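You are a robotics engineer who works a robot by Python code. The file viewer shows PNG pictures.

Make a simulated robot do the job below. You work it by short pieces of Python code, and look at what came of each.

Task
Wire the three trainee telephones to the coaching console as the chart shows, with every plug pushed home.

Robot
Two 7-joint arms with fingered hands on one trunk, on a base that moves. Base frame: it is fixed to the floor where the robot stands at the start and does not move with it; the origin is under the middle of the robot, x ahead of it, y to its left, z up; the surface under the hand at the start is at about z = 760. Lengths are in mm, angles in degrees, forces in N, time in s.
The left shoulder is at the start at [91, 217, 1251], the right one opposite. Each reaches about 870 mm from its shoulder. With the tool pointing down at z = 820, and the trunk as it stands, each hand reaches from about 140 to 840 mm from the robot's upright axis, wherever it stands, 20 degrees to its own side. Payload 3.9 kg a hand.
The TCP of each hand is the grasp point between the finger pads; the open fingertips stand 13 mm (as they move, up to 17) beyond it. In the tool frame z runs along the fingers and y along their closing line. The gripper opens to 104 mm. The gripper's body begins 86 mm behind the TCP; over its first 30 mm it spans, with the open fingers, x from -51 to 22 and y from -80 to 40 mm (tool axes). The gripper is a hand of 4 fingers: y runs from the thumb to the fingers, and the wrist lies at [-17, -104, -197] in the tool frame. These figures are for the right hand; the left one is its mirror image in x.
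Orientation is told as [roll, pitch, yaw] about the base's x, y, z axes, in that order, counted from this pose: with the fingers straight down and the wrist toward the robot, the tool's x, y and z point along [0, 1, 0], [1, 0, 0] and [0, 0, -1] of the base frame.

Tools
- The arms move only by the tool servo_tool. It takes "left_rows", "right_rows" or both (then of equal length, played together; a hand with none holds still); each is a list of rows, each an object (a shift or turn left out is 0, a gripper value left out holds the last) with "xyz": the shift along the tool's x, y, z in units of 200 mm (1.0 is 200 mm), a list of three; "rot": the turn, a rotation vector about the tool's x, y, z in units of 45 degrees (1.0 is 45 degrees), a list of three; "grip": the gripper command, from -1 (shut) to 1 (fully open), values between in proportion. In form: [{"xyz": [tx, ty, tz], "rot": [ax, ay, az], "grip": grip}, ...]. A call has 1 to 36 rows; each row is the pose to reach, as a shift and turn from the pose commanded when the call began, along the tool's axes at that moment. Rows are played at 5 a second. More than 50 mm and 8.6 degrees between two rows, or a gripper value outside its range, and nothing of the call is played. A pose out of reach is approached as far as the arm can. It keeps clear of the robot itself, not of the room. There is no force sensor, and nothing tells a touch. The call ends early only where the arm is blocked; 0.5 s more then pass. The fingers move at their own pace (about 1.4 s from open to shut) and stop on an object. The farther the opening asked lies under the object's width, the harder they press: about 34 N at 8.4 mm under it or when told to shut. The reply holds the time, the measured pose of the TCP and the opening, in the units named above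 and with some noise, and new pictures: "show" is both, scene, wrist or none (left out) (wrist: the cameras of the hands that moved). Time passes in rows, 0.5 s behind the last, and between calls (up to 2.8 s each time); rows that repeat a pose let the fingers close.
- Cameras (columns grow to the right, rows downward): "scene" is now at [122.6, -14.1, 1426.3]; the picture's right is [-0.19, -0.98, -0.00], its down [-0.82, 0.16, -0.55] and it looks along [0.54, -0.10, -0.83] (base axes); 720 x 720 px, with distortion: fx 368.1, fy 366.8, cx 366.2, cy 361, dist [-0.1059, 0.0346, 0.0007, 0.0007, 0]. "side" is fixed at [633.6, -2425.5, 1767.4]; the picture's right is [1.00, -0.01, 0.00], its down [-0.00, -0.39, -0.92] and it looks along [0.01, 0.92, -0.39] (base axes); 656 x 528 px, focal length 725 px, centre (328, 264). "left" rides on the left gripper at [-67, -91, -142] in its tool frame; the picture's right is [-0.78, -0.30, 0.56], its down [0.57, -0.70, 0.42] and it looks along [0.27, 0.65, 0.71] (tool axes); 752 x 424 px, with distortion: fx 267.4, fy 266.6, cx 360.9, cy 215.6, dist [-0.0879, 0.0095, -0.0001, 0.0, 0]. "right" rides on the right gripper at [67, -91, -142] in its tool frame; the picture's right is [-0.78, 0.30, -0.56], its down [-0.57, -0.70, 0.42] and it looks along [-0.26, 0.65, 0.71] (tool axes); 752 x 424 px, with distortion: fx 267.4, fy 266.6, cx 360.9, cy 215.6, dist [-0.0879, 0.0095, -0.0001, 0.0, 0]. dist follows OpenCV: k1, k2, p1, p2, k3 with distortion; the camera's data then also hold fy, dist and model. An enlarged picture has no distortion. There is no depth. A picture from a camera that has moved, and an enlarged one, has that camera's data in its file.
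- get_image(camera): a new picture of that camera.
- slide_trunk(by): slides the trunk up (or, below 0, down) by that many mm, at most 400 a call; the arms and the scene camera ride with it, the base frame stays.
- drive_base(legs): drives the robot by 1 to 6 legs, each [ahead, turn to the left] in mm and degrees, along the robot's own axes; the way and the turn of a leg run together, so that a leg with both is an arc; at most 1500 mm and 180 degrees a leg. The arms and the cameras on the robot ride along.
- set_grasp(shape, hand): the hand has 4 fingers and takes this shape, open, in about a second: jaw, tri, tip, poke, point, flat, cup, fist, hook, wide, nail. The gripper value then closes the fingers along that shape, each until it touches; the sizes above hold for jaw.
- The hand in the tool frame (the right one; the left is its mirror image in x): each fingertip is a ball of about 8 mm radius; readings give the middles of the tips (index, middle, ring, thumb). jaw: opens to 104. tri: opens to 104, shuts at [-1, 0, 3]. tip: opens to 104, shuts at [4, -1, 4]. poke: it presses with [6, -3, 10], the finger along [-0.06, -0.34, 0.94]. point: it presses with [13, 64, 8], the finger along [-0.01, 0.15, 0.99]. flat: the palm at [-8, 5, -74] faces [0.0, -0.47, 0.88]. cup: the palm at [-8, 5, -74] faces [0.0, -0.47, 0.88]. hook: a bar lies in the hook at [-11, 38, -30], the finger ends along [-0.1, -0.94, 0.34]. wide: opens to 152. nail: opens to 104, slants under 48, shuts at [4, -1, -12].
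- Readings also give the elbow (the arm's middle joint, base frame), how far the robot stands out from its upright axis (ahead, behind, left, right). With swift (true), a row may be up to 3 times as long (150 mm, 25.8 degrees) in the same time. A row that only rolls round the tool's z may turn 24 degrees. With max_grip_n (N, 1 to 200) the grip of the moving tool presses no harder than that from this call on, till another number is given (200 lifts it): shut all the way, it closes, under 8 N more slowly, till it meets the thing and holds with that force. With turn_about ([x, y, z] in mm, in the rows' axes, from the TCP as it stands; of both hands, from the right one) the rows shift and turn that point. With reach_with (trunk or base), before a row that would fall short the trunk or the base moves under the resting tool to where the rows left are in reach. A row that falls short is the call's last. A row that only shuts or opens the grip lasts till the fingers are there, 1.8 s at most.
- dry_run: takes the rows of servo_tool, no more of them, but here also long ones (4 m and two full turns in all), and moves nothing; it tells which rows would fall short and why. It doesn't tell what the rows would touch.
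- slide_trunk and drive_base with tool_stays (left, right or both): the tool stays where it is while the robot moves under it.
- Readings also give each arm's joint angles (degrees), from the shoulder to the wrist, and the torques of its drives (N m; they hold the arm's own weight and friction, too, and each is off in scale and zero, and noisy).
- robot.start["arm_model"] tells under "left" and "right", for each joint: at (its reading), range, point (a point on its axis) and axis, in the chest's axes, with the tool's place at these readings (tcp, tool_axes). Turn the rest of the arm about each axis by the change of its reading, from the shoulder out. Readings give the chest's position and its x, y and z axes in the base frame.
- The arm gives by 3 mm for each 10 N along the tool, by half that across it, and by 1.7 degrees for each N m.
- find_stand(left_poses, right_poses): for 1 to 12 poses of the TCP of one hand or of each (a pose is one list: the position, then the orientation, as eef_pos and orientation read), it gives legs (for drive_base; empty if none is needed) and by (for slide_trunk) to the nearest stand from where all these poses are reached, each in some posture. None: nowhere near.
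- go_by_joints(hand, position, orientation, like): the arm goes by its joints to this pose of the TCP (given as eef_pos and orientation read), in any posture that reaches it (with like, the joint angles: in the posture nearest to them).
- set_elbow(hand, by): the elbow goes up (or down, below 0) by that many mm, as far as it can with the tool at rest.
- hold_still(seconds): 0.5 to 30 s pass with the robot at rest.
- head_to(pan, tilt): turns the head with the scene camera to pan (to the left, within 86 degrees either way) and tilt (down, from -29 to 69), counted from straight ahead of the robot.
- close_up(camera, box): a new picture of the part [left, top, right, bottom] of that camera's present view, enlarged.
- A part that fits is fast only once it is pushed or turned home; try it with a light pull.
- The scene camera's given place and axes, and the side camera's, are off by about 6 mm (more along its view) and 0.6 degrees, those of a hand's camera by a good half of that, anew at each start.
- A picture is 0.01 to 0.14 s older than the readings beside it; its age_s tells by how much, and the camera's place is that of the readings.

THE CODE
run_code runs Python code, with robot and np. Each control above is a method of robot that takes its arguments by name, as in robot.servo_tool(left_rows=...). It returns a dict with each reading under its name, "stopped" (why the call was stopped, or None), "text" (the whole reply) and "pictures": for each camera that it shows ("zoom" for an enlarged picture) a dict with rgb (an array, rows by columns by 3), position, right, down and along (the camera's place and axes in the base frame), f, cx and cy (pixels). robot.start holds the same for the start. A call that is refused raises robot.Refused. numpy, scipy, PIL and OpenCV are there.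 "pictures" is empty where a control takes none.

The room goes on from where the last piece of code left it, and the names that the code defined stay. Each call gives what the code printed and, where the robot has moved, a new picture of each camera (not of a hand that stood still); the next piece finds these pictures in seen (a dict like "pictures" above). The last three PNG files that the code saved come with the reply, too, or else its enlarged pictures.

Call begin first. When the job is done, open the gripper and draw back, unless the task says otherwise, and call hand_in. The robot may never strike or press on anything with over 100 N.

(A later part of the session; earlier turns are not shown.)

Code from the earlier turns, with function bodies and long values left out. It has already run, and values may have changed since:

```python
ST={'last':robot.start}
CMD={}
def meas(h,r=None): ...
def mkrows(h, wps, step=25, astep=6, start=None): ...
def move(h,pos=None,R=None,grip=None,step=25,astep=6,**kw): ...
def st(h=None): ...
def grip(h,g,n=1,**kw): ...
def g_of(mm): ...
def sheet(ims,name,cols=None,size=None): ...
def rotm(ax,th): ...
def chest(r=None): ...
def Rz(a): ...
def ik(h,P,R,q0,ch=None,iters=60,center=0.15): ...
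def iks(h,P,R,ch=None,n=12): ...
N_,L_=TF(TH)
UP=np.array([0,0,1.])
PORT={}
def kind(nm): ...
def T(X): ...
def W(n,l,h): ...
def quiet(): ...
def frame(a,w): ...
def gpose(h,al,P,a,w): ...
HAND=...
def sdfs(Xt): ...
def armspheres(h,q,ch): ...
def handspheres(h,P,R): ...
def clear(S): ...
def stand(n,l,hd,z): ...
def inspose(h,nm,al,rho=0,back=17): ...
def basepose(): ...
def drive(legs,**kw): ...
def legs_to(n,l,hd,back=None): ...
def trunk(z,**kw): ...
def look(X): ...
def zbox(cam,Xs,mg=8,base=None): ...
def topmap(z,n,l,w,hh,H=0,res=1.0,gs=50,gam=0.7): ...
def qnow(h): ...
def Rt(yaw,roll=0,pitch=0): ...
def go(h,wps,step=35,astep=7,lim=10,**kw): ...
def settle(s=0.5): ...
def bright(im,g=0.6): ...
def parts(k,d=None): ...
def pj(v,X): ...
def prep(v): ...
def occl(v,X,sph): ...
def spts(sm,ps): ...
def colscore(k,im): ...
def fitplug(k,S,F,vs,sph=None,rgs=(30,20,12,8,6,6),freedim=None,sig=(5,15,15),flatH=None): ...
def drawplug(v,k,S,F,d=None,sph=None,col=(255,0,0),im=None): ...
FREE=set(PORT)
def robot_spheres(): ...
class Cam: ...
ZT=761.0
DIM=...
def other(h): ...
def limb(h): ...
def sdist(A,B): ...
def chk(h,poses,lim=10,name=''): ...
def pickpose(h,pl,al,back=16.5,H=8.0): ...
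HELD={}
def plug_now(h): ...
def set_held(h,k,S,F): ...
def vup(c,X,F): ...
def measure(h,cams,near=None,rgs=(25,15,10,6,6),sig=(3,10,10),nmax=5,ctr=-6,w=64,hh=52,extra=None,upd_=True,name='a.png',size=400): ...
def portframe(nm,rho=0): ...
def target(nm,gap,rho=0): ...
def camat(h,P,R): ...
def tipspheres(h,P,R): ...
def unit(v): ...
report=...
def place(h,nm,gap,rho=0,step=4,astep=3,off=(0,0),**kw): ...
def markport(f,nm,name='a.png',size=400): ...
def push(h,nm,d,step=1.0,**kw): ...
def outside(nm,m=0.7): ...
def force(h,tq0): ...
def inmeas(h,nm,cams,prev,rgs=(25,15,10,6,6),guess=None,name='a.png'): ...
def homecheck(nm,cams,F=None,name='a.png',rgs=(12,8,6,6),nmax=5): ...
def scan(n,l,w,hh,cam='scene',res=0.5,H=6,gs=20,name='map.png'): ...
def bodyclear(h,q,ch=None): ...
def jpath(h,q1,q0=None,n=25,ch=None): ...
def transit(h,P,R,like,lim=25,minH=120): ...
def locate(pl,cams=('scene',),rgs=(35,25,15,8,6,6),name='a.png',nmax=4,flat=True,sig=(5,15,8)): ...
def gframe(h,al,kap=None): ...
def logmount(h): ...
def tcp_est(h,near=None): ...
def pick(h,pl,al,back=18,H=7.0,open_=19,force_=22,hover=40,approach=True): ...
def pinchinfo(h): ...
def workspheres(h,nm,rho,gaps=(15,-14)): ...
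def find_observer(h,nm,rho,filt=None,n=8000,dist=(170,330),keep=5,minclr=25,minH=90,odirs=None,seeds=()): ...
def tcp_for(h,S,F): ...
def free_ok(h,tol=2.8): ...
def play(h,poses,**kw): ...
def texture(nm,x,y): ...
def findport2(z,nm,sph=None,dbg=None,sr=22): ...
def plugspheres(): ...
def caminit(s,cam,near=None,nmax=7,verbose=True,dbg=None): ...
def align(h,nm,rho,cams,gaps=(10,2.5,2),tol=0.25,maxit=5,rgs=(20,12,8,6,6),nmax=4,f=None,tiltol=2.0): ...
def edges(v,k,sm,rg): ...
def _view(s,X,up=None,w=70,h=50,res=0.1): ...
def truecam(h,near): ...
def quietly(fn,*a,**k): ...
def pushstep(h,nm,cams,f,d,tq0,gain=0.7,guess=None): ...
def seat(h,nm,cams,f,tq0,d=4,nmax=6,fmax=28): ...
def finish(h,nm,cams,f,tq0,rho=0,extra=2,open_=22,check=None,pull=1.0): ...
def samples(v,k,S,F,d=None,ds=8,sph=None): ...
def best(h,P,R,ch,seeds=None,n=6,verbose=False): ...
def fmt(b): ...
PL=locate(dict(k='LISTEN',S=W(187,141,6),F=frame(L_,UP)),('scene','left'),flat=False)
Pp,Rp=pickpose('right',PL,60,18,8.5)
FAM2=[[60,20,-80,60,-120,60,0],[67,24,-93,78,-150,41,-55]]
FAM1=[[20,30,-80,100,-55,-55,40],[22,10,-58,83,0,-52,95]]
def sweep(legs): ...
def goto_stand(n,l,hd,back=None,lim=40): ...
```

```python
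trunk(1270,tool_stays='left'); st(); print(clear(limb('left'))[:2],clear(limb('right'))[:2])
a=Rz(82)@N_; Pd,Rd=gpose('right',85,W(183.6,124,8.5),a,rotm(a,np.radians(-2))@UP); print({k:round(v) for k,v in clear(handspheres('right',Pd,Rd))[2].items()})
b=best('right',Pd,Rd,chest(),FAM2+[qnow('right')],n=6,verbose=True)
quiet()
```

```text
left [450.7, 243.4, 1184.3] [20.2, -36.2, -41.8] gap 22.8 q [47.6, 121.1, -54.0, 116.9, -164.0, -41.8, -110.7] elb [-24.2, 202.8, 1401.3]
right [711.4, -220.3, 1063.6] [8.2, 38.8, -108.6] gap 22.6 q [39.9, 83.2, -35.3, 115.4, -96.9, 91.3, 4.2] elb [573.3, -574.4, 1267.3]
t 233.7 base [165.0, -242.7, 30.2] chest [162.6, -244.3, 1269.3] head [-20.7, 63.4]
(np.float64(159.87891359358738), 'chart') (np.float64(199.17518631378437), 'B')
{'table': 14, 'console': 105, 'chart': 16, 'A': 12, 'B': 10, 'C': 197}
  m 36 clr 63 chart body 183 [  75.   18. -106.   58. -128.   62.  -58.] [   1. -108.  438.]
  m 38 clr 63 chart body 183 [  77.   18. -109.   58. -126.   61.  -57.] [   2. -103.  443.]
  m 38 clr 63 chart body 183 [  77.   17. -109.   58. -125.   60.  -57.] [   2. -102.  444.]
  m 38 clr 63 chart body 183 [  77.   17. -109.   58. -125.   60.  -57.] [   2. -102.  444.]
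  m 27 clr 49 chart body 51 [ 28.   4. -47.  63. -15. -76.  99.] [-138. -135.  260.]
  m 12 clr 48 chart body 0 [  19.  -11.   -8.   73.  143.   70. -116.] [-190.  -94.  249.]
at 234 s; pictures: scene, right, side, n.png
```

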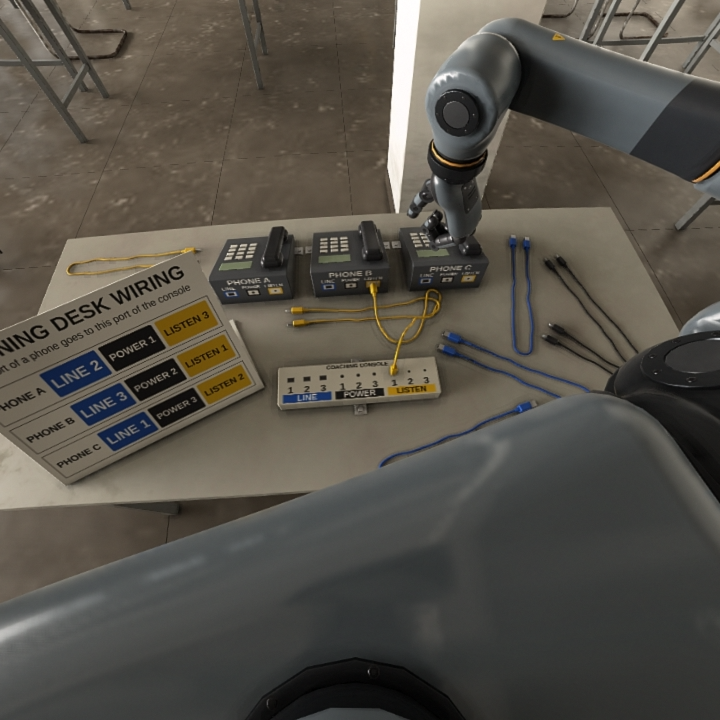

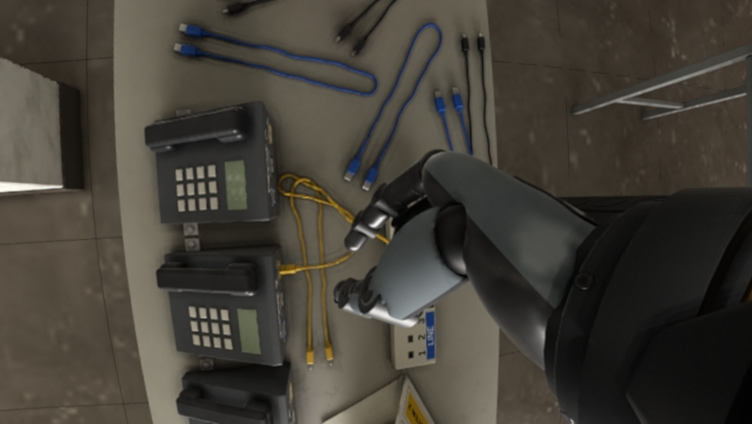

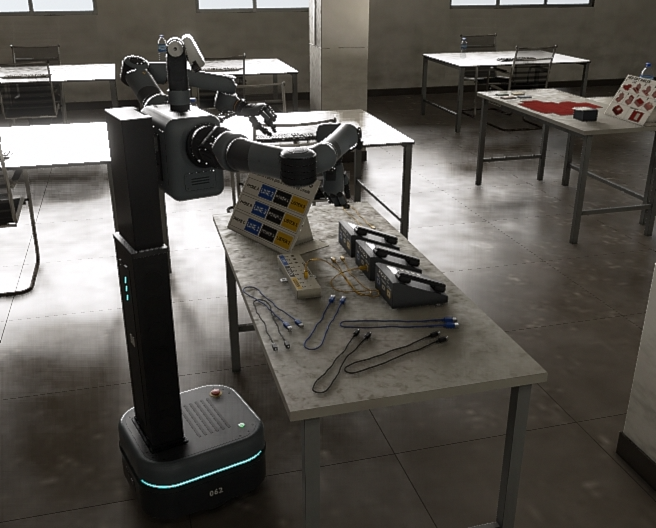

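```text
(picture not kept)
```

```python
grip('right',g_of(19),2)
r=go('right',[(Pd+UP*220-L_*80-N_*30,Rd),(Pd+UP*110-L_*5-N_*10,Rd),(Pd+UP*40,Rd)],step=25,lim=8); settle(); st('right')
if r is not None and not r.get('bad'):
    e=tcp_est('right',Pd)-CMD['right'][0]; print('tcp err',e); CMD['right']=(CMD['right'][0]+e,CMD['right'][1])
    v=Cam('right',nmax=0).view(W(185,120,10),N_,160,110,0.25); sheet([bright(v['rgb'])],'a.png')
```

```text
right [711.6, 14.9, 812.4] [5.5, -0.4, -11.1] gap 17.7 q [62.0, 26.3, -78.7, 69.3, -147.8, 75.9, -68.9] elb [600.9, -307.1, 1159.0]
t 240.6 base [165.0, -242.7, 30.2] chest [163.8, -244.2, 1269.1] head [-20.7, 63.4]
tcp err [ 2.31 -0.64 -0.56]
at 241 s; pictures: scene, right, side, a.png
```

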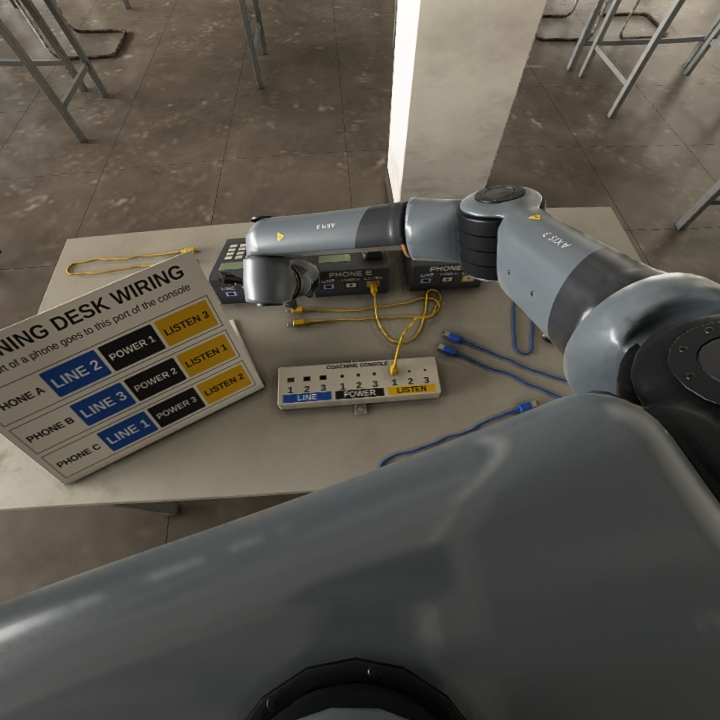

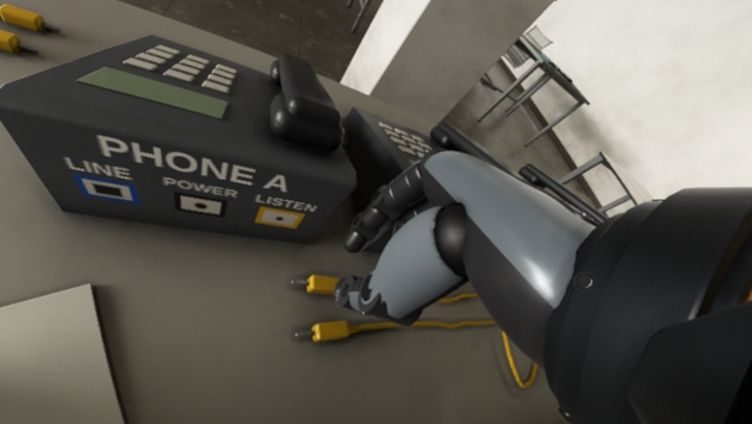

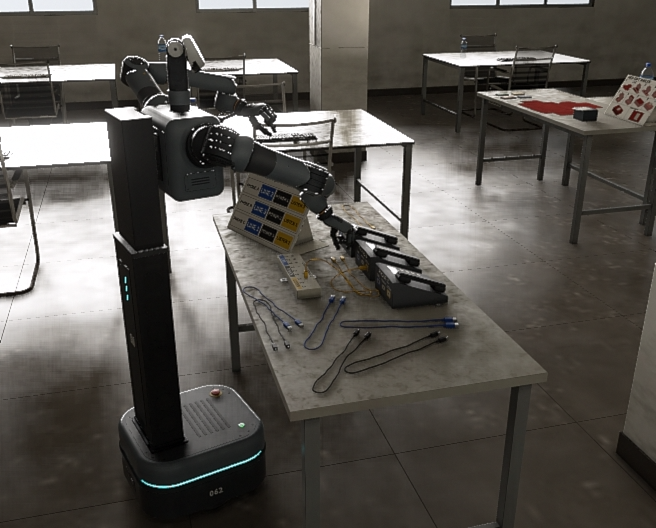

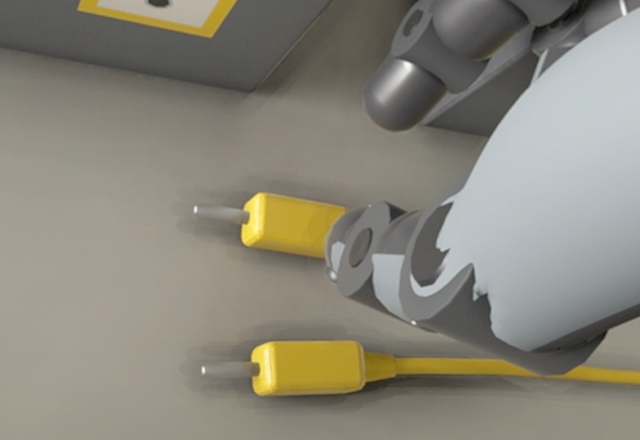

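```python
move('right',Pd+UP*1.5,Rd,step=6); settle(); print(meas('right')[0]-CMD['right'][0])
grip('right',g_of(11),2)
a2=Rz(85)@N_; Pe,Re=gpose('right',72,W(146,122,10),a2,UP)
print(chk('right',mkrows('right',[(Pe,Re)],4,2),lim=6))
move('right',Pe,Re,step=4,astep=2); grip('right',g_of(32),3)
move('right',Pe+UP*30,Re,step=8); move('right',Pe+UP*75-L_*30,Re,step=15); settle()
c=Cam('right',nmax=0); z=zbox('right',[W(90,70,0),W(190,70,0),W(90,180,0),W(190,180,0)],3); sheet([topmap(z,140,120,160,130,6,0.3,20),scan(140,110,160,130,res=0.3,name=None)],'map.png')
```

```text
[-1.7   0.38 -0.14]
True
at 251 s; pictures: scene, right, side, map.png
```

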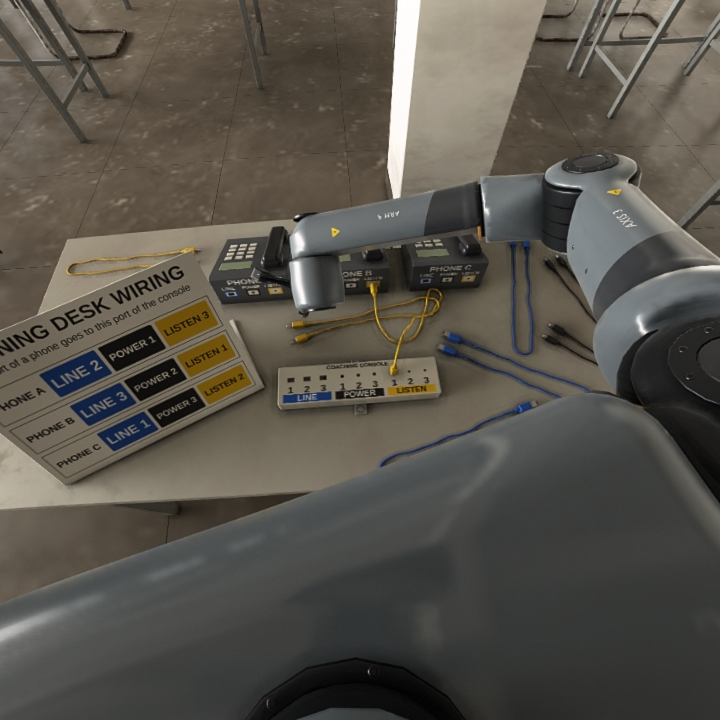

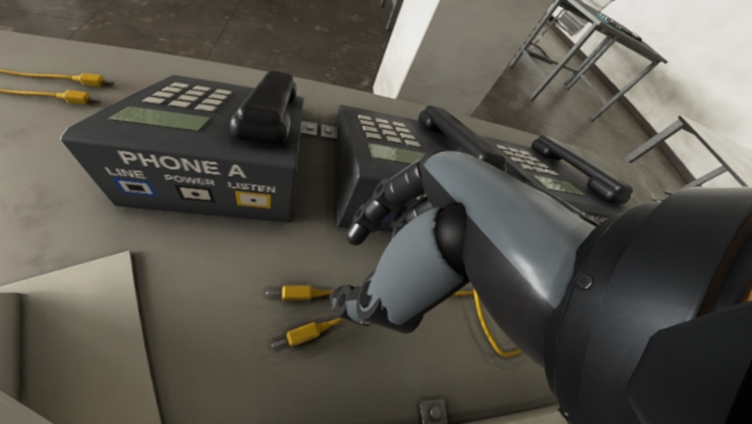

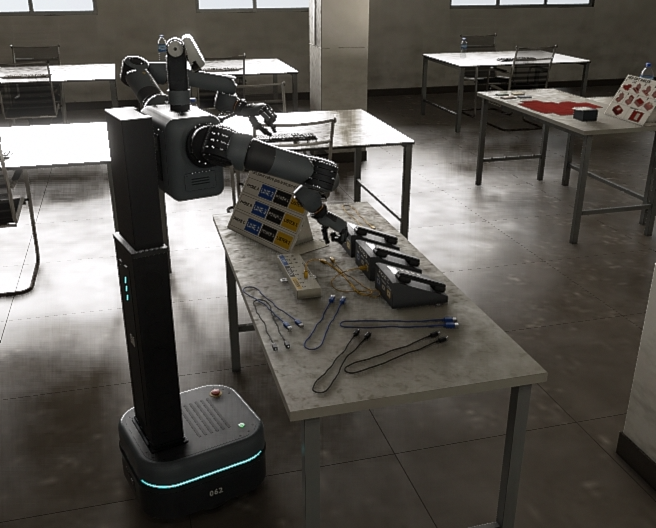

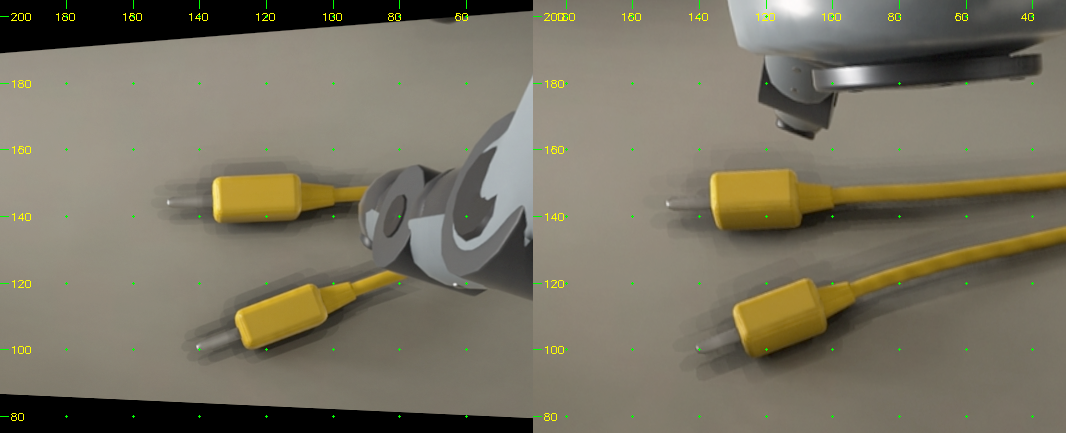

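```python
def mk(k,n,l,dr): return dict(k=k,S=W(n,l,DIM[k][1]/2),F=frame(Rz(dr)@N_,UP))
PL=locate(mk('LISTEN',145,136,93),('right','scene'),rgs=(20,12,6,6),flat=False,name=None)
nm='ALISTEN'; RHO=38; h='right'
if pick(h,PL,55,H=8):
    f=measure(h,('right','scene'),rgs=(35,25,15,10,6,6),nmax=3,name='b.png',size=300); pinchinfo(h)
    Pt,Rtg=tcp_for(h,*target(nm,25,RHO)); p0,R0_=CMD[h]
    r=go(h,[(p0+UP*25,R0_),(Pt+UP*25-N_*10,Rtg),(Pt,Rtg)],step=12,astep=5); settle(); st(h); print(ST['last'][h+'_fingertips'][::3])
    f=measure(h,('right','side','scene'),near=PORT[nm],ctr=0,nmax=4,rgs=(35,25,15,10,6,6),sig=(3,10,15),size=330); report(f,nm); pinchinfo(h)
```

```text
plug at [143.9 136.3   6.5] dir 92.1 pitch -1.6 roll -1.5 [(145, 0.3), (107, 0.5)]
tcp error [-3.   0.3  1.1]
at table: off [ 0.8 -0.4  1. ] [[8.4, 15.3, 4.5], [0.1, -18.4, 2.2]]
closed: off [-0.1  1.5  2. ] [[6.9, 7.6, 4.3], [-2.5, -11.7, 2.2]] 7.2
lifted [[8.2, 10.2, 3.4], [0.2, -13.1, 1.8]] 7.6
right located on ['ALISTEN', 'APOWER', 'ALINE'] [-0.5 -0.1 -0.9] maxres 0.05
scene located on ['APOWER', 'ALINE', 'LINE1', 'LINE2', 'LINE3'] [-0.1 -0.3  0.4] maxres 0.07
shift in plug axes [-0.42 -1.43 -1.74] turn [0.7 4.3 1.8] [(90, 0.4), (71, 0.3)]
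pinch in plug frame [-17.6   3.    0.4] alpha 55.5 u [0.34 0.94 0.07]
right [672.3, 56.1, 800.1] [16.4, 45.6, -102.3] gap 7.6 q [46.2, 19.2, -56.4, 66.3, -144.3, 74.4, 14.6] elb [559.0, -318.1, 1090.8]
t 269.0 base [165.0, -242.7, 30.2] chest [162.9, -244.5, 1269.1] head [-20.7, 63.4]
[[6.9, 8.7, 4.9], [0.3, -13.1, 3.6]]
right located on ['ALISTEN', 'APOWER', 'ALINE', 'BLINE'] [0.1 1.2 0.1] maxres 0.05
side located on ['ALISTEN', 'APOWER', 'ALINE', 'BLINE'] [-0.1 -0.   0. ] maxres 0.1
scene located on ['LINE1', 'LINE2', 'LINE3', 'POWER1'] [-0.1 -0.1  0.2] maxres 0.06
shift in plug axes [ 0.24 -0.77  0.57] turn [ 0.1  0.9 -3.6] [(82, 0.4), (64, 0.3)]
ALISTEN tip depth -24.79  lateral -1.46 -0.78  tilt -2.1 -3.0 roll 40.7  shoulder gap 38.26
pinch in plug frame [-18.    2.6  -0.5] alpha 52.0 u [0.35 0.93 0.08]
at 269 s; pictures: scene, right, side, b.png, a.png
```

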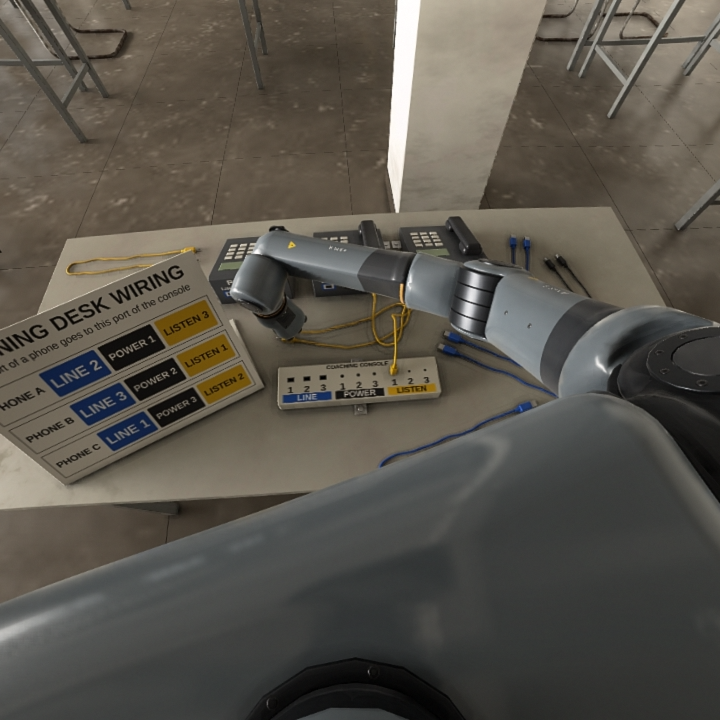

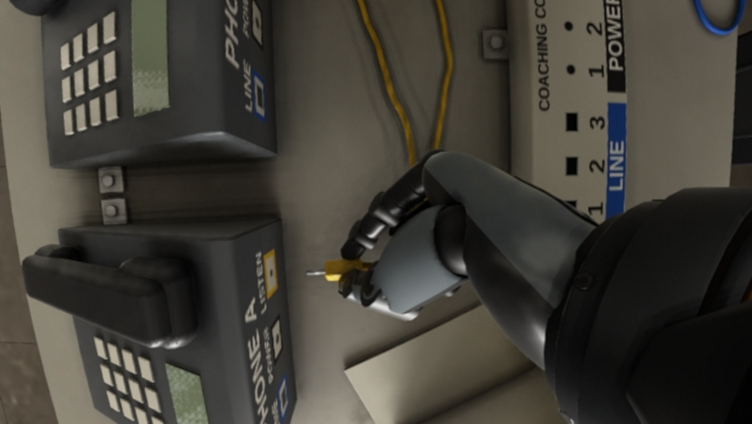

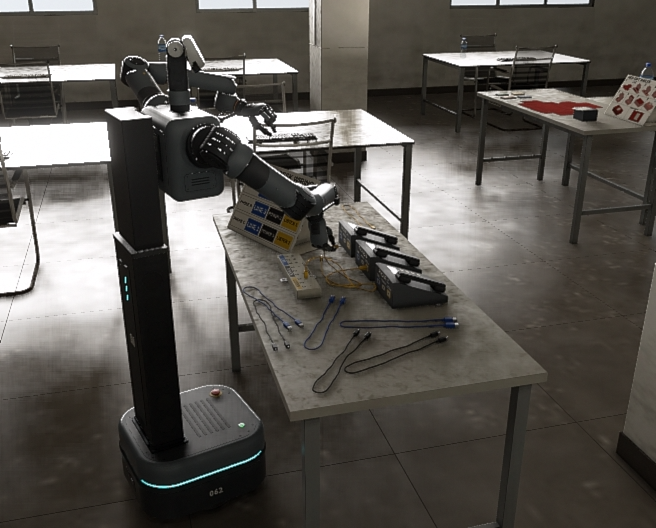

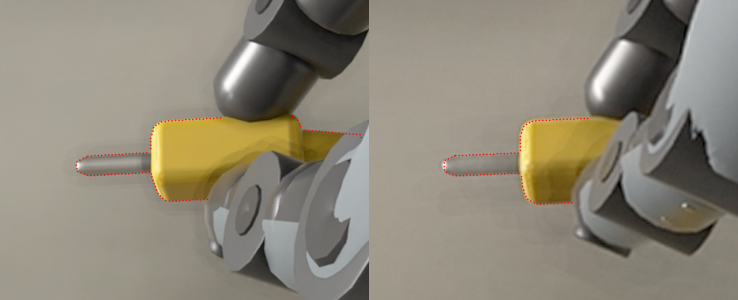

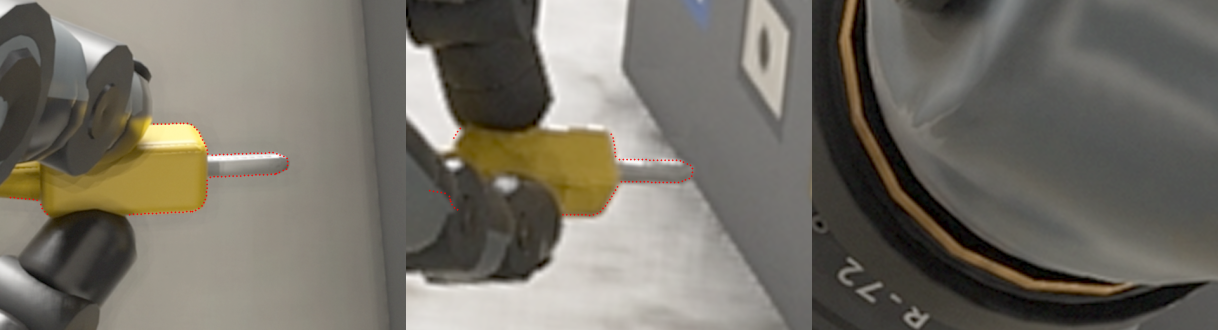

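```python
def enter(h,nm,cams,f,depth=4.5):
    F0=portframe(nm); tq0=np.mean([settle()[h+'_joint torques'] for i in range(2)],0); e=f['e']; Lp=DIM[kind(nm)][4]
    p,R=CMD[h]; move(h,p+F0[:,0]*(depth-e[0])-F0[:,1:]@e[1:]*0.6,R,step=0.8); settle(); Fo=F0.T@force(h,tq0)
    g,ls=quietly(inmeas,h,nm,cams,f,guess=Lp-1.5,rgs=(30,20,12,6,6)); g['force']=Fo; g['gap']=-(g['S']-PORT[nm])@F0[:,0]
    print('enter F',Fo.round(1),'|',ls[-2],'|',ls[-1],g['rms']); g['in']=Lp-g['gap']>1.6; return g,tq0
def insert(h,nm,rho,cams,f=None,gaps=(8,2,1.5),tol=0.45,tiltol=2.5,maxit=5,fin=True,check=None,d=4):
    global TQ0,FL
    f=align(h,nm,rho,cams,gaps=gaps,tol=tol,maxit=maxit,f=f,tiltol=tiltol)
    if f is None or np.hypot(*f['e'][1:])>0.9: print('not aligned'); FL=f; return None
    ia=list(f['ims']); f,TQ0=enter(h,nm,cams,f); FL=f
    if not f['in']: print('NOT ENTERED'); return None
    FREE.discard(nm); f=seat(h,nm,cams,f,TQ0,d=d,nmax=7); FL=f
    if f['gap']>0.7: print('NOT HOME'); return None
    if not fin: return f
    g=finish(h,nm,cams,f,TQ0,rho,check=check); sheet(ia+g['ims'],'a.png',size=260); return g
g=insert(h,nm,RHO,('right','side'))
```

```text
[4, 4] [-0.   -0.43 -0.94] turn [-0.4  0.9  4.4] [(72, 0.7), (56, 0.3)] | ALISTEN tip depth -8.04  lateral 1.20 -0.48  tilt 3.9 2.2 roll 40.4  shoulder gap 21.50
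!! hand is 3.9 mm off its aim [  49.2   17.8  -56.    59.  -140.4   72.1   11.6]
not aligned
at 272 s; pictures: scene, right, side, 1077_zoom.png, 1078_zoom.png, 1079_zoom.png
```

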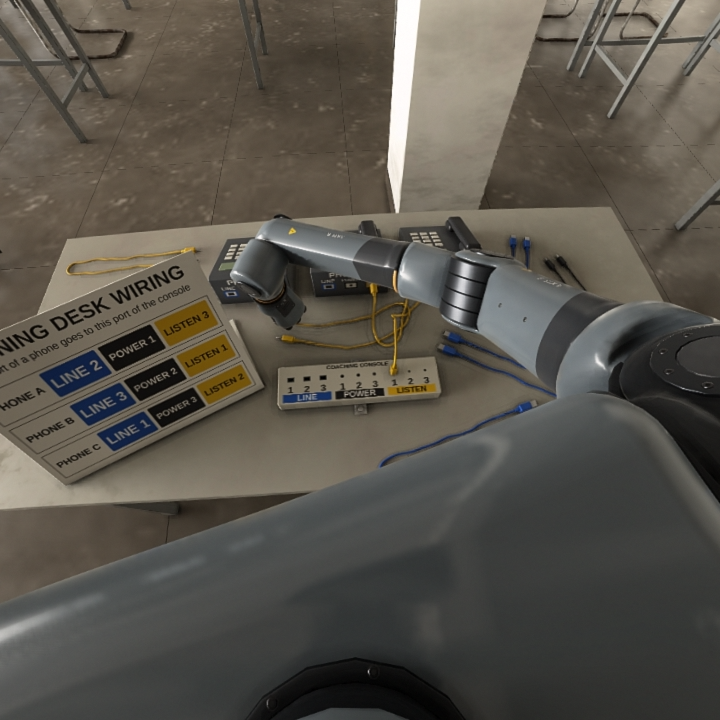

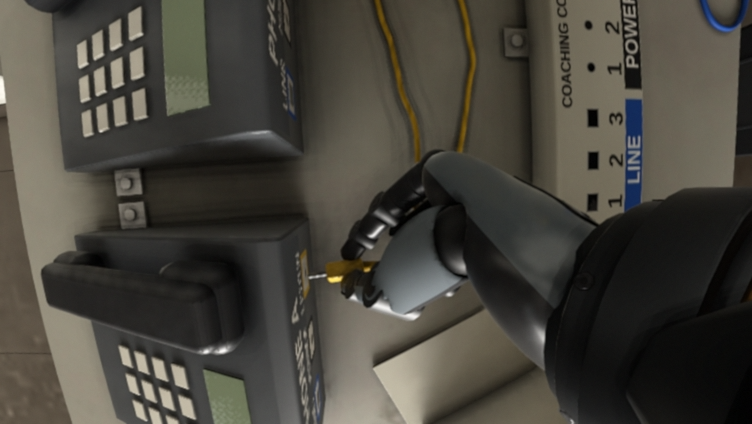

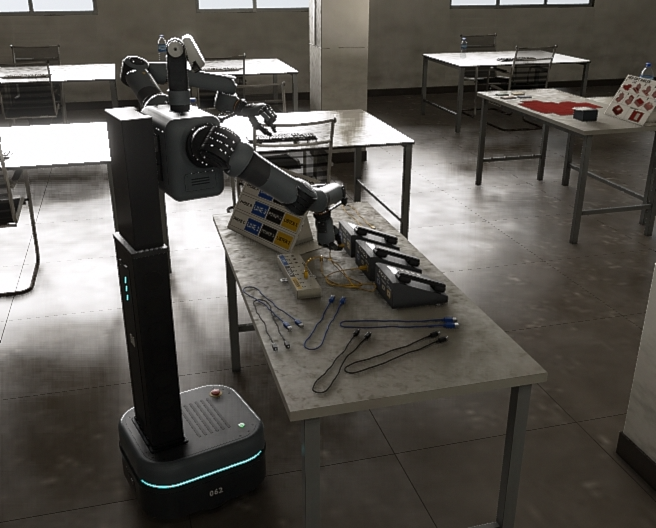

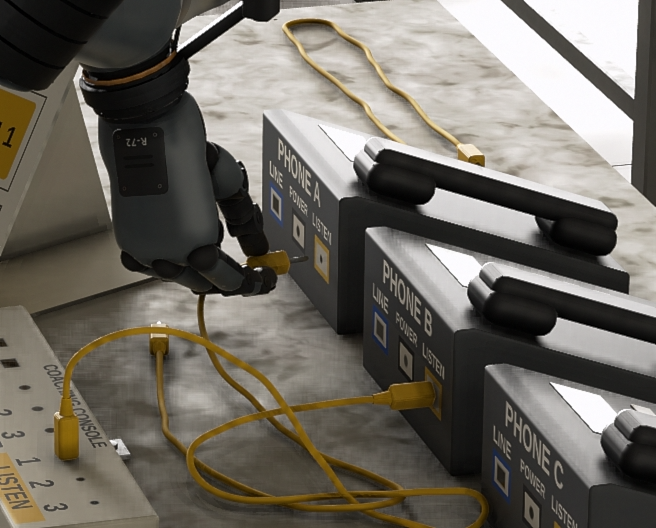

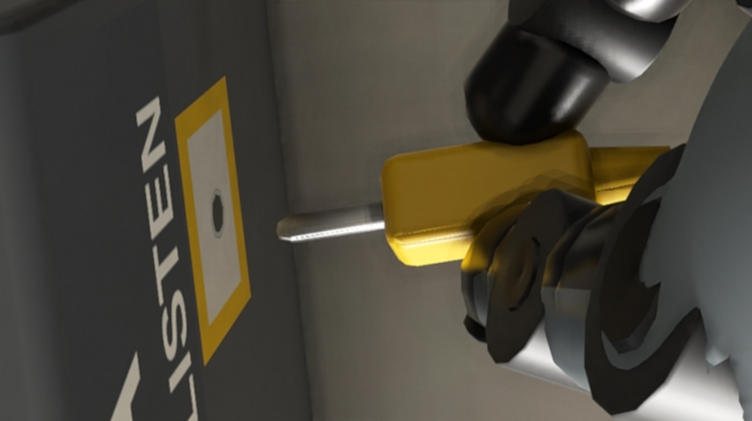

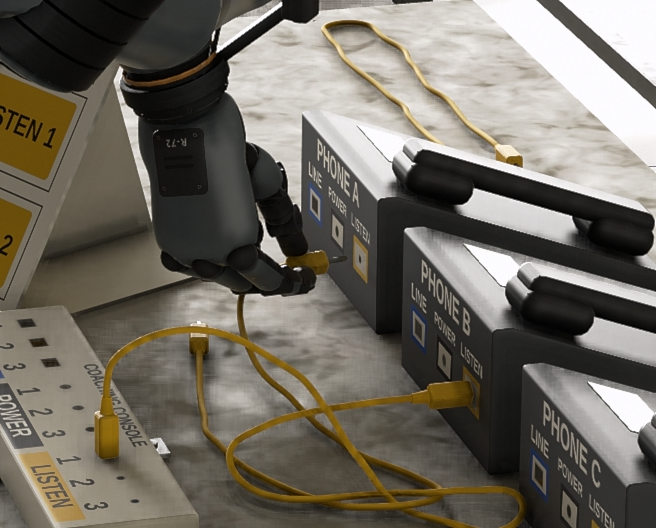

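```python
print(meas(h)[0]-CMD[h][0]); settle(1.0); print(meas(h)[0]-CMD[h][0])
def resync(h):
    g=HELD.get(h); p,R=meas(h)
    if g: S,F=plug_now(h)
    CMD[h]=(p,CMD[h][1])
    if g: set_held(h,g['k'],S,F)
def free_ok(h,tol=5.5):
    e=np.linalg.norm(meas(h)[0]-CMD[h][0])
    if e>tol: print('!! hand is %.1f mm off its aim'%e,qnow(h))
    return e<=tol
f=measure(h,('right','side'),near=PORT[nm],ctr=1,nmax=4,rgs=(25,15,10,6,6),w=54,hh=44,name=None,sig=(3,6,10)); report(f,nm); resync(h)
g=insert(h,nm,RHO,('right','side'),f=f,gaps=(1.5,))
if g is None: markport(FL or f,nm)
```

```text
[ 2.41  0.42 -2.98]
[ 2.51  0.32 -2.98]
right located on ['ALISTEN', 'APOWER', 'ALINE', 'BLINE'] [ 0.2 -0.2 -0.3] maxres 0.1
side located on ['ALISTEN', 'APOWER', 'BLINE', 'BPOWER'] [ 0.   0.2 -0.1] maxres 0.09
shift in plug axes [ 0.53 -1.67 -0.24] turn [-2.5  3.7 -4.6] [(77, 0.5), (60, 0.3)]
ALISTEN tip depth -1.55  lateral -1.41 -2.63  tilt -1.2 -5.8 roll 37.8  shoulder gap 14.97
[4, 4] [ 0.25 -0.32 -0.83] turn [-0.1  0.2 -2. ] [(71, 0.5), (57, 0.3)] | ALISTEN tip depth -1.26  lateral -0.08 -1.18  tilt -1.4 -1.4 roll 38.2  shoulder gap 14.75
[4, 4] [-0.53 -1.17 -0.49] turn [ 1.4  0.4 -2.9] [(68, 0.5), (52, 0.4)] | ALISTEN tip depth -2.12  lateral -1.08 -1.60  tilt -3.5 -3.5 roll 39.5  shoulder gap 15.57
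[4, 4] [-0.21  0.44  0.83] turn [ 0.1 -0.6 -1. ] [(68, 0.4), (55, 0.3)] | ALISTEN tip depth -1.72  lateral -0.47 0.89  tilt -1.2 -0.1 roll 39.8  shoulder gap 15.21
[4, 4] [-0.24  0.03  1.01] turn [ 0.1  0.2 -0.1] [(67, 0.4), (57, 0.3)] | ALISTEN tip depth -1.75  lateral -0.61 0.74  tilt -1.2 -0.4 roll 39.9  shoulder gap 15.25
[4, 4] [-0.01 -0.21 -0.38] turn [ 0.2 -0.3 -0.6] [(71, 0.4), (55, 0.3)] | ALISTEN tip depth -1.52  lateral -0.08 -0.46  tilt -1.9 -0.5 roll 40.0  shoulder gap 15.01
enter F [ 1.2  0.6 -2.3] | ALISTEN tip depth 3.29  lateral -0.25 -0.03  tilt 0.7 -3.1 roll 33.5  shoulder gap 10.19 | lag 1.2 tcp off [-1.   0.9  2.7] tips [[6.7, 7.7, 3.8], [-5.5, -10.2, 1.5]] 5.4 [(61, 0.3), (45, 0.4)]
push 4.0 lat [ 0.2 -0.9] F [ 4.7  1.3 -4.3] | ALISTEN tip depth 4.03  lateral 0.13 -0.00  tilt 1.2 -0.1 roll 32.5  shoulder gap 9.47 | lag 4.5 tcp off [-3.4  2.5  1.1] tips [[6.7, 7.7, 3.8], [-5.5, -10.2, 1.5]] 5.3 [(53, 0.3), (38, 0.4)]
push 4.0 lat [ 0.4 -0. ] F [ 5.8  1.4 -4.3] | ALISTEN tip depth 7.12  lateral -0.04 0.03  tilt -1.2 -1.0 roll 31.4  shoulder gap 6.38 | lag 5.4 tcp off [-5.1  2.9  2.7] tips [[6.7, 7.7, 3.8], [-5.5, -10.2, 1.5]] 5.3 [(49, 0.3), (37, 0.2)]
push 4.0 lat [-0.3 -0.3] F [ 9.2  0.7 -4.9] | ALISTEN tip depth 8.62  lateral -0.16 0.09  tilt -0.1 -0.7 roll 31.6  shoulder gap 4.88 | lag 7.9 tcp off [-6.6  2.4  1.9] tips [[7.5, 8.9, 3.1], [-6.4, -9.5, 1.3]] 5.3 [(47, 0.3), (31, 0.5)]
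push 4.0 lat [-0.  -0.2] F [12.5 -0.  -5.8] | ALISTEN tip depth 9.48  lateral -0.27 -0.01  tilt -0.2 -1.1 roll 29.8  shoulder gap 4.02 | lag 11.0 tcp off [-8.6  1.9  0.9] tips [[7.5, 8.9, 3.1], [-7.6, -9.3, 1.5]] 5.3 [(43, 0.4), (28, 0.6)]
push 4.0 lat [-0.1 -0.2] F [12.2 -0.2 -5.8] | ALISTEN tip depth 13.48  lateral -0.08 -0.26  tilt 0.0 -1.4 roll 29.3  shoulder gap 0.02 | lag 11.0 tcp off [-7.4  2.4  2.6] tips [[7.5, 8.9, 3.1], [-7.6, -9.3, 1.5]] 5.3 [(31, 0.2), (14, 0.0)]
pressed 15.2 N, pulled -2.2 N
ALISTEN tip depth 13.52  lateral -0.12 -0.15  tilt -0.3 -0.6 roll 33.3  shoulder gap -0.02
[(98, 0.2), (54, 0.4)]
at 335 s; pictures: scene, right, side, a.png
```

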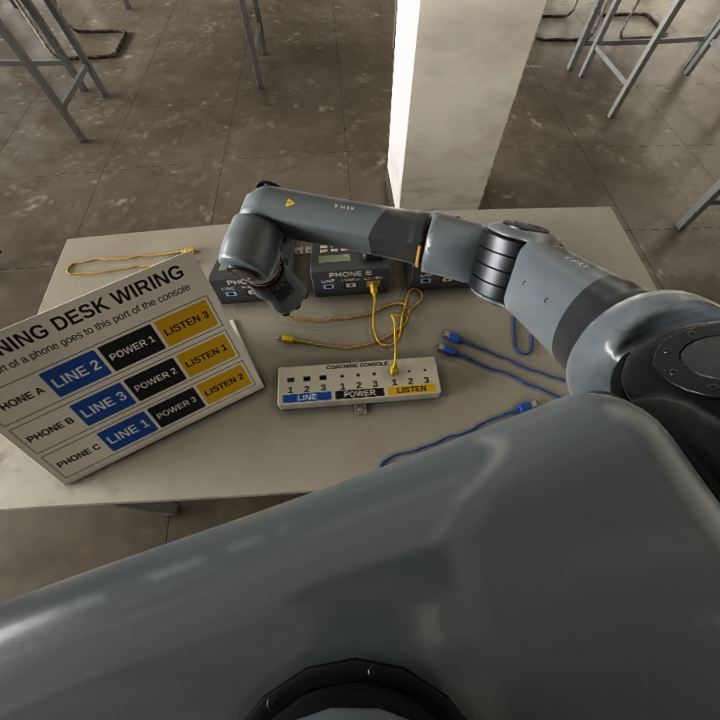

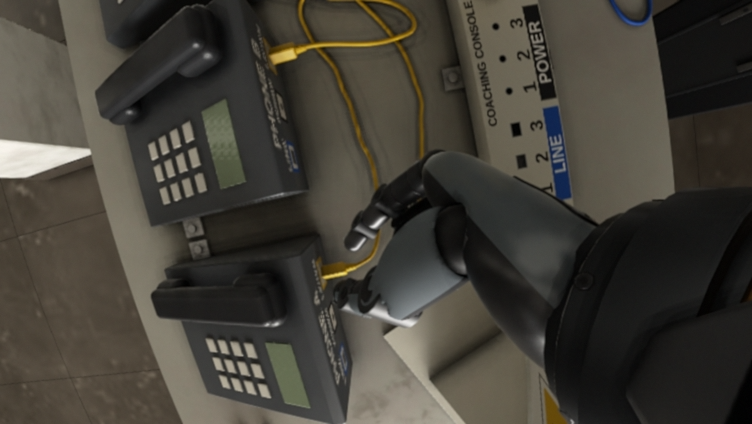

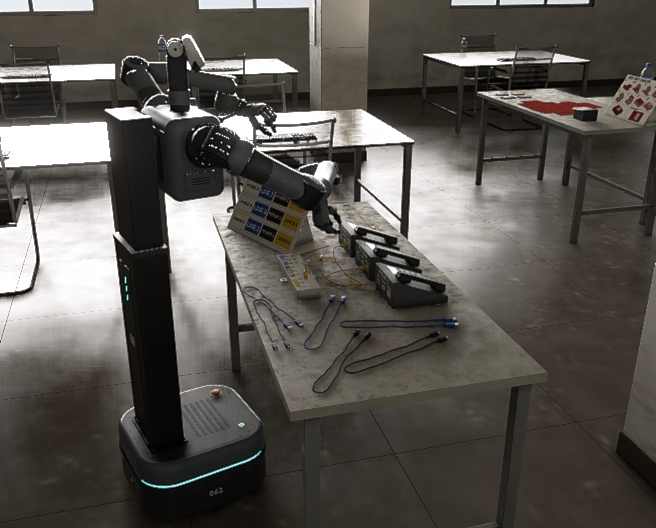

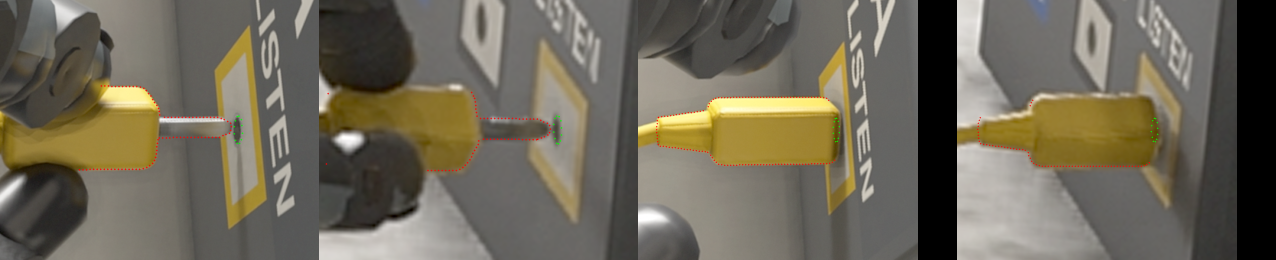

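```python
p,R=CMD[h]; go(h,[(p+UP*70-L_*40,R)]); settle()
im=scan(110,60,320,200,res=0.4)
for rho in (0,30,60,90):
    P,R=inspose(h,'LISTEN3',57,rho); print(rho); b=best(h,P,R,chest(),FAM1+FAM2,n=3,verbose=True)
```

```text
0
  m 37 clr 76 table body 138 [  1.  77. -74. 107. -96. -50.  95.] [-202. -452.  414.]
  m 37 clr 76 table body 138 [  1.  77. -75. 107. -96. -50.  95.] [-201. -451.  415.]
  m 37 clr 76 table body 138 [  2.  77. -76. 107. -95. -51.  95.] [-197. -451.  416.]
  m 19 clr 92 table body 114 [-47.  28. -21. 115.  -6.  13. -42.] [-455. -345.  322.]
30
  m 36 clr 103 table body 228 [  35.   83. -103.  100. -128.  -50.  127.] [-125. -431.  469.]
  m 35 clr 103 table body 228 [  33.   83. -100.  100. -129.  -49.  127.] [-129. -433.  468.]
  m 34 clr 76 table body 224 [-32.  61. -31. 106.  -6.  33. -28.] [-324. -447.  375.]
  m 32 clr 68 table body 227 [-34.  55. -26. 103. -17.  35. -19.] [-343. -435.  360.]
  m 26 clr 87 table body 69 [ -37.   13.   12.  117.   95.  -66. -146.] [-429. -287.  271.]
  m 30 clr 46 table body 70 [-36.  13.   9.  95. -77.  66.  12.] [-420. -285.  266.]
60
  m 51 clr 79 table body 251 [ 10.  79. -74.  93.   1.  57. -30.] [-173. -446.  428.]
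  m 55 clr 65 table body 251 [ -8.  69. -46.  88. -20.  60. -16.] [-226. -445.  384.]
  m 47 clr 56 table body 246 [-17.  56. -27.  84. -40.  68.  -5.] [-268. -426.  340.]
  m 16 clr 99 table body 251 [  64.   71. -131.   86. -146.  -65.  141.] [ -48. -369.  488.]
90
  m 33 clr 72 table body 266 [ 29.  68. -84.  71. -21.  82. -23.] [-111. -400.  402.]
  m 30 clr 67 table body 260 [ 20.  65. -68.  69. -31.  85. -18.] [-134. -403.  379.]
  m 28 clr 65 table body 256 [ 16.  63. -61.  68. -35.  87. -16.] [-144. -403.  367.]
  m 23 clr 60 table body 243 [  8.  57. -45.  66. -47.  92. -11.] [-167. -396.  340.]
  m 4 clr 48 C body 243 [  73.   52. -143.   70. -156.  -83.  144.] [   0. -285.  477.]
at 336 s; pictures: scene, right, side, map.png
```

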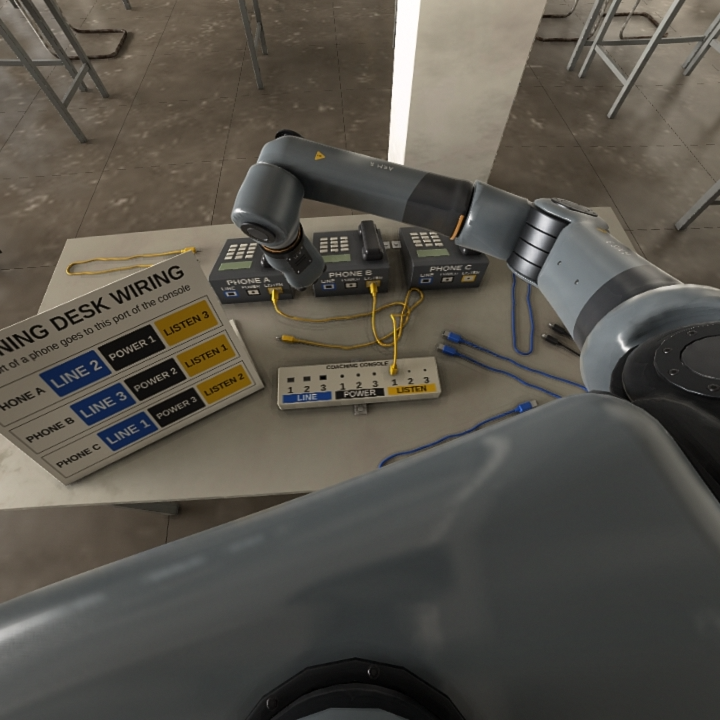

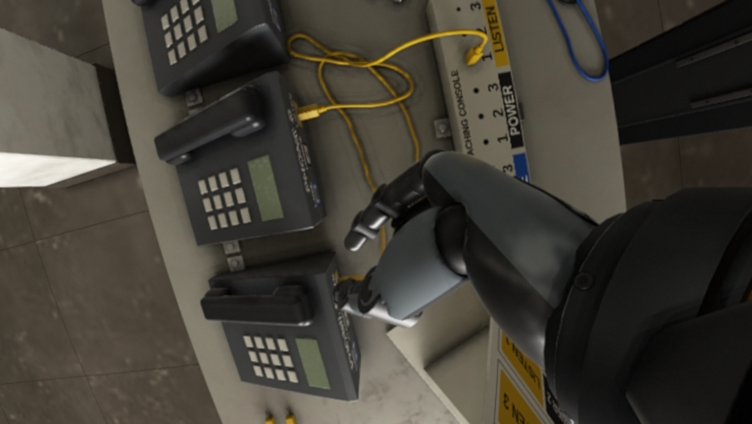

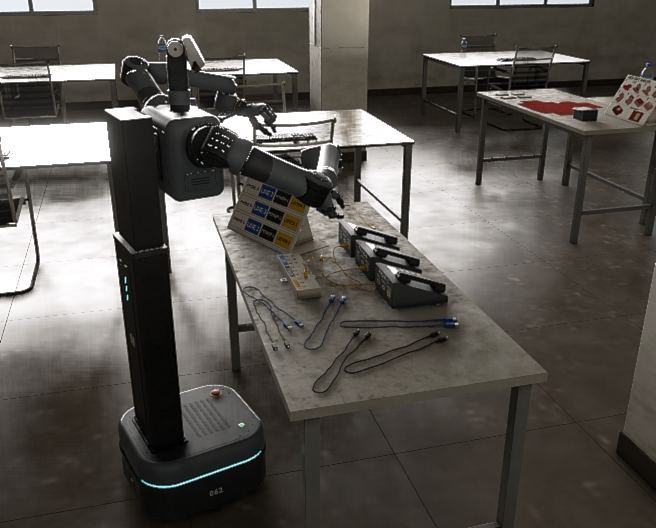

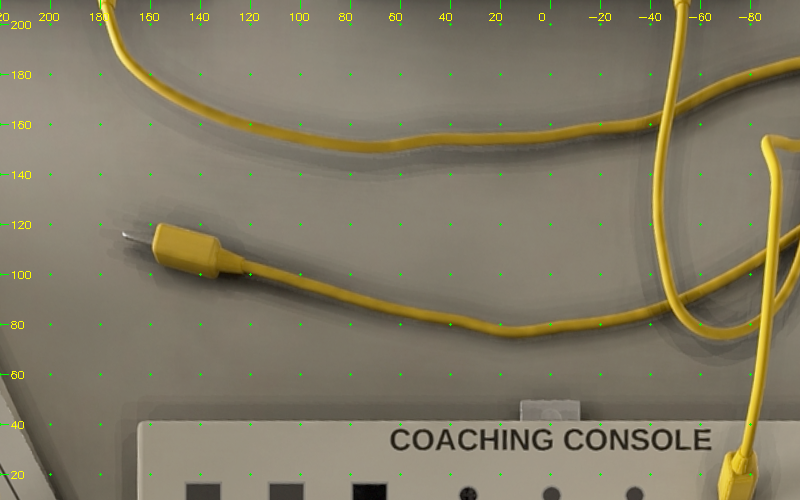

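```python
PL=locate(mk('LISTEN',113,157,75),('scene',),name=None); PL['F']=frame([*PL['F'][:2,0],0],UP); PL['S'][2]=ZT+6
P,R=pickpose(h,PL,56,18,8); print({k:round(v) for k,v in clear(handspheres(h,P,R))[2].items()})
b=best(h,P,R,chest(),FAM1,n=0); print(fmt(b))
r=transit(h,P+UP*200-L_*120,R,b[4]+[10,25,-25,20,0,0,0]); st(h)
if r is not None:
    go(h,[(P+UP*90-L_*30,R)]); settle()
    PL=locate(PL,('right','scene'),rgs=(20,12,6,6),flat=False,name=None)
    if pick(h,PL,56,H=8):
        f=measure(h,('right','scene'),rgs=(35,25,15,10,6,6),nmax=3,size=300); pinchinfo(h)
```

```text
plug at [113.3 158.    5.9] dir 75.1 pitch 0.0 roll 3.5 [(141, 0.3)]
{'table': 6, 'console': 37, 'chart': 72, 'A': 77, 'B': 77, 'C': 215}
sc 26 m 29 clr 70 body 42 [3, 6, -43, 84, -27, -57, 114]
transit right [  0.  26. -32. 130.  -5. -85.  99.] err 0.0 m 14 env,other,body,H [ 40.  99.  75. 166.]
right [661.7, -104.3, 968.2] [32.8, 10.1, -15.1] gap 21.3 q [0.4, 26.1, -32.5, 130.0, -4.6, -85.3, 99.6] elb [416.6, -489.5, 1003.9]
t 340.8 base [165.0, -242.7, 30.2] chest [163.3, -244.3, 1269.0] head [-20.7, 63.4]
plug at [112.9 157.7   6.1] dir 75.0 pitch 0.0 roll -1.4 [(138, 0.2), (75, 0.6)]
tcp error [-0.9 -0.5 -0.2]
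at table: off [0.1 0.3 2.3] [[7.4, 16.8, 4.1], [0.1, -18.4, 2.8]]
closed: off [-0.3  1.5  2.6] [[7.1, 7.7, 4.4], [-3.6, -10.6, 2.5]] 7.0
lifted [[7.5, 9.3, 3.3], [-0.3, -13.2, 2.7]] 8.9
right located on ['ALISTEN', 'APOWER', 'BLINE', 'BPOWER'] [-1.   1.   0.6] maxres 0.07
scene located on ['ALISTEN', 'APOWER', 'BLINE'] [-0.1 -0.   0.3] maxres 0.07
shift in plug axes [-1.64  0.5   0.51] turn [-1.4  1.1  1.5] [(85, 0.3), (47, 0.4)]
pinch in plug frame [-16.3   1.8  -0.8] alpha 57.5 u [0.32 0.95 0.01]
at 353 s; pictures: scene, right, side, a.png
```

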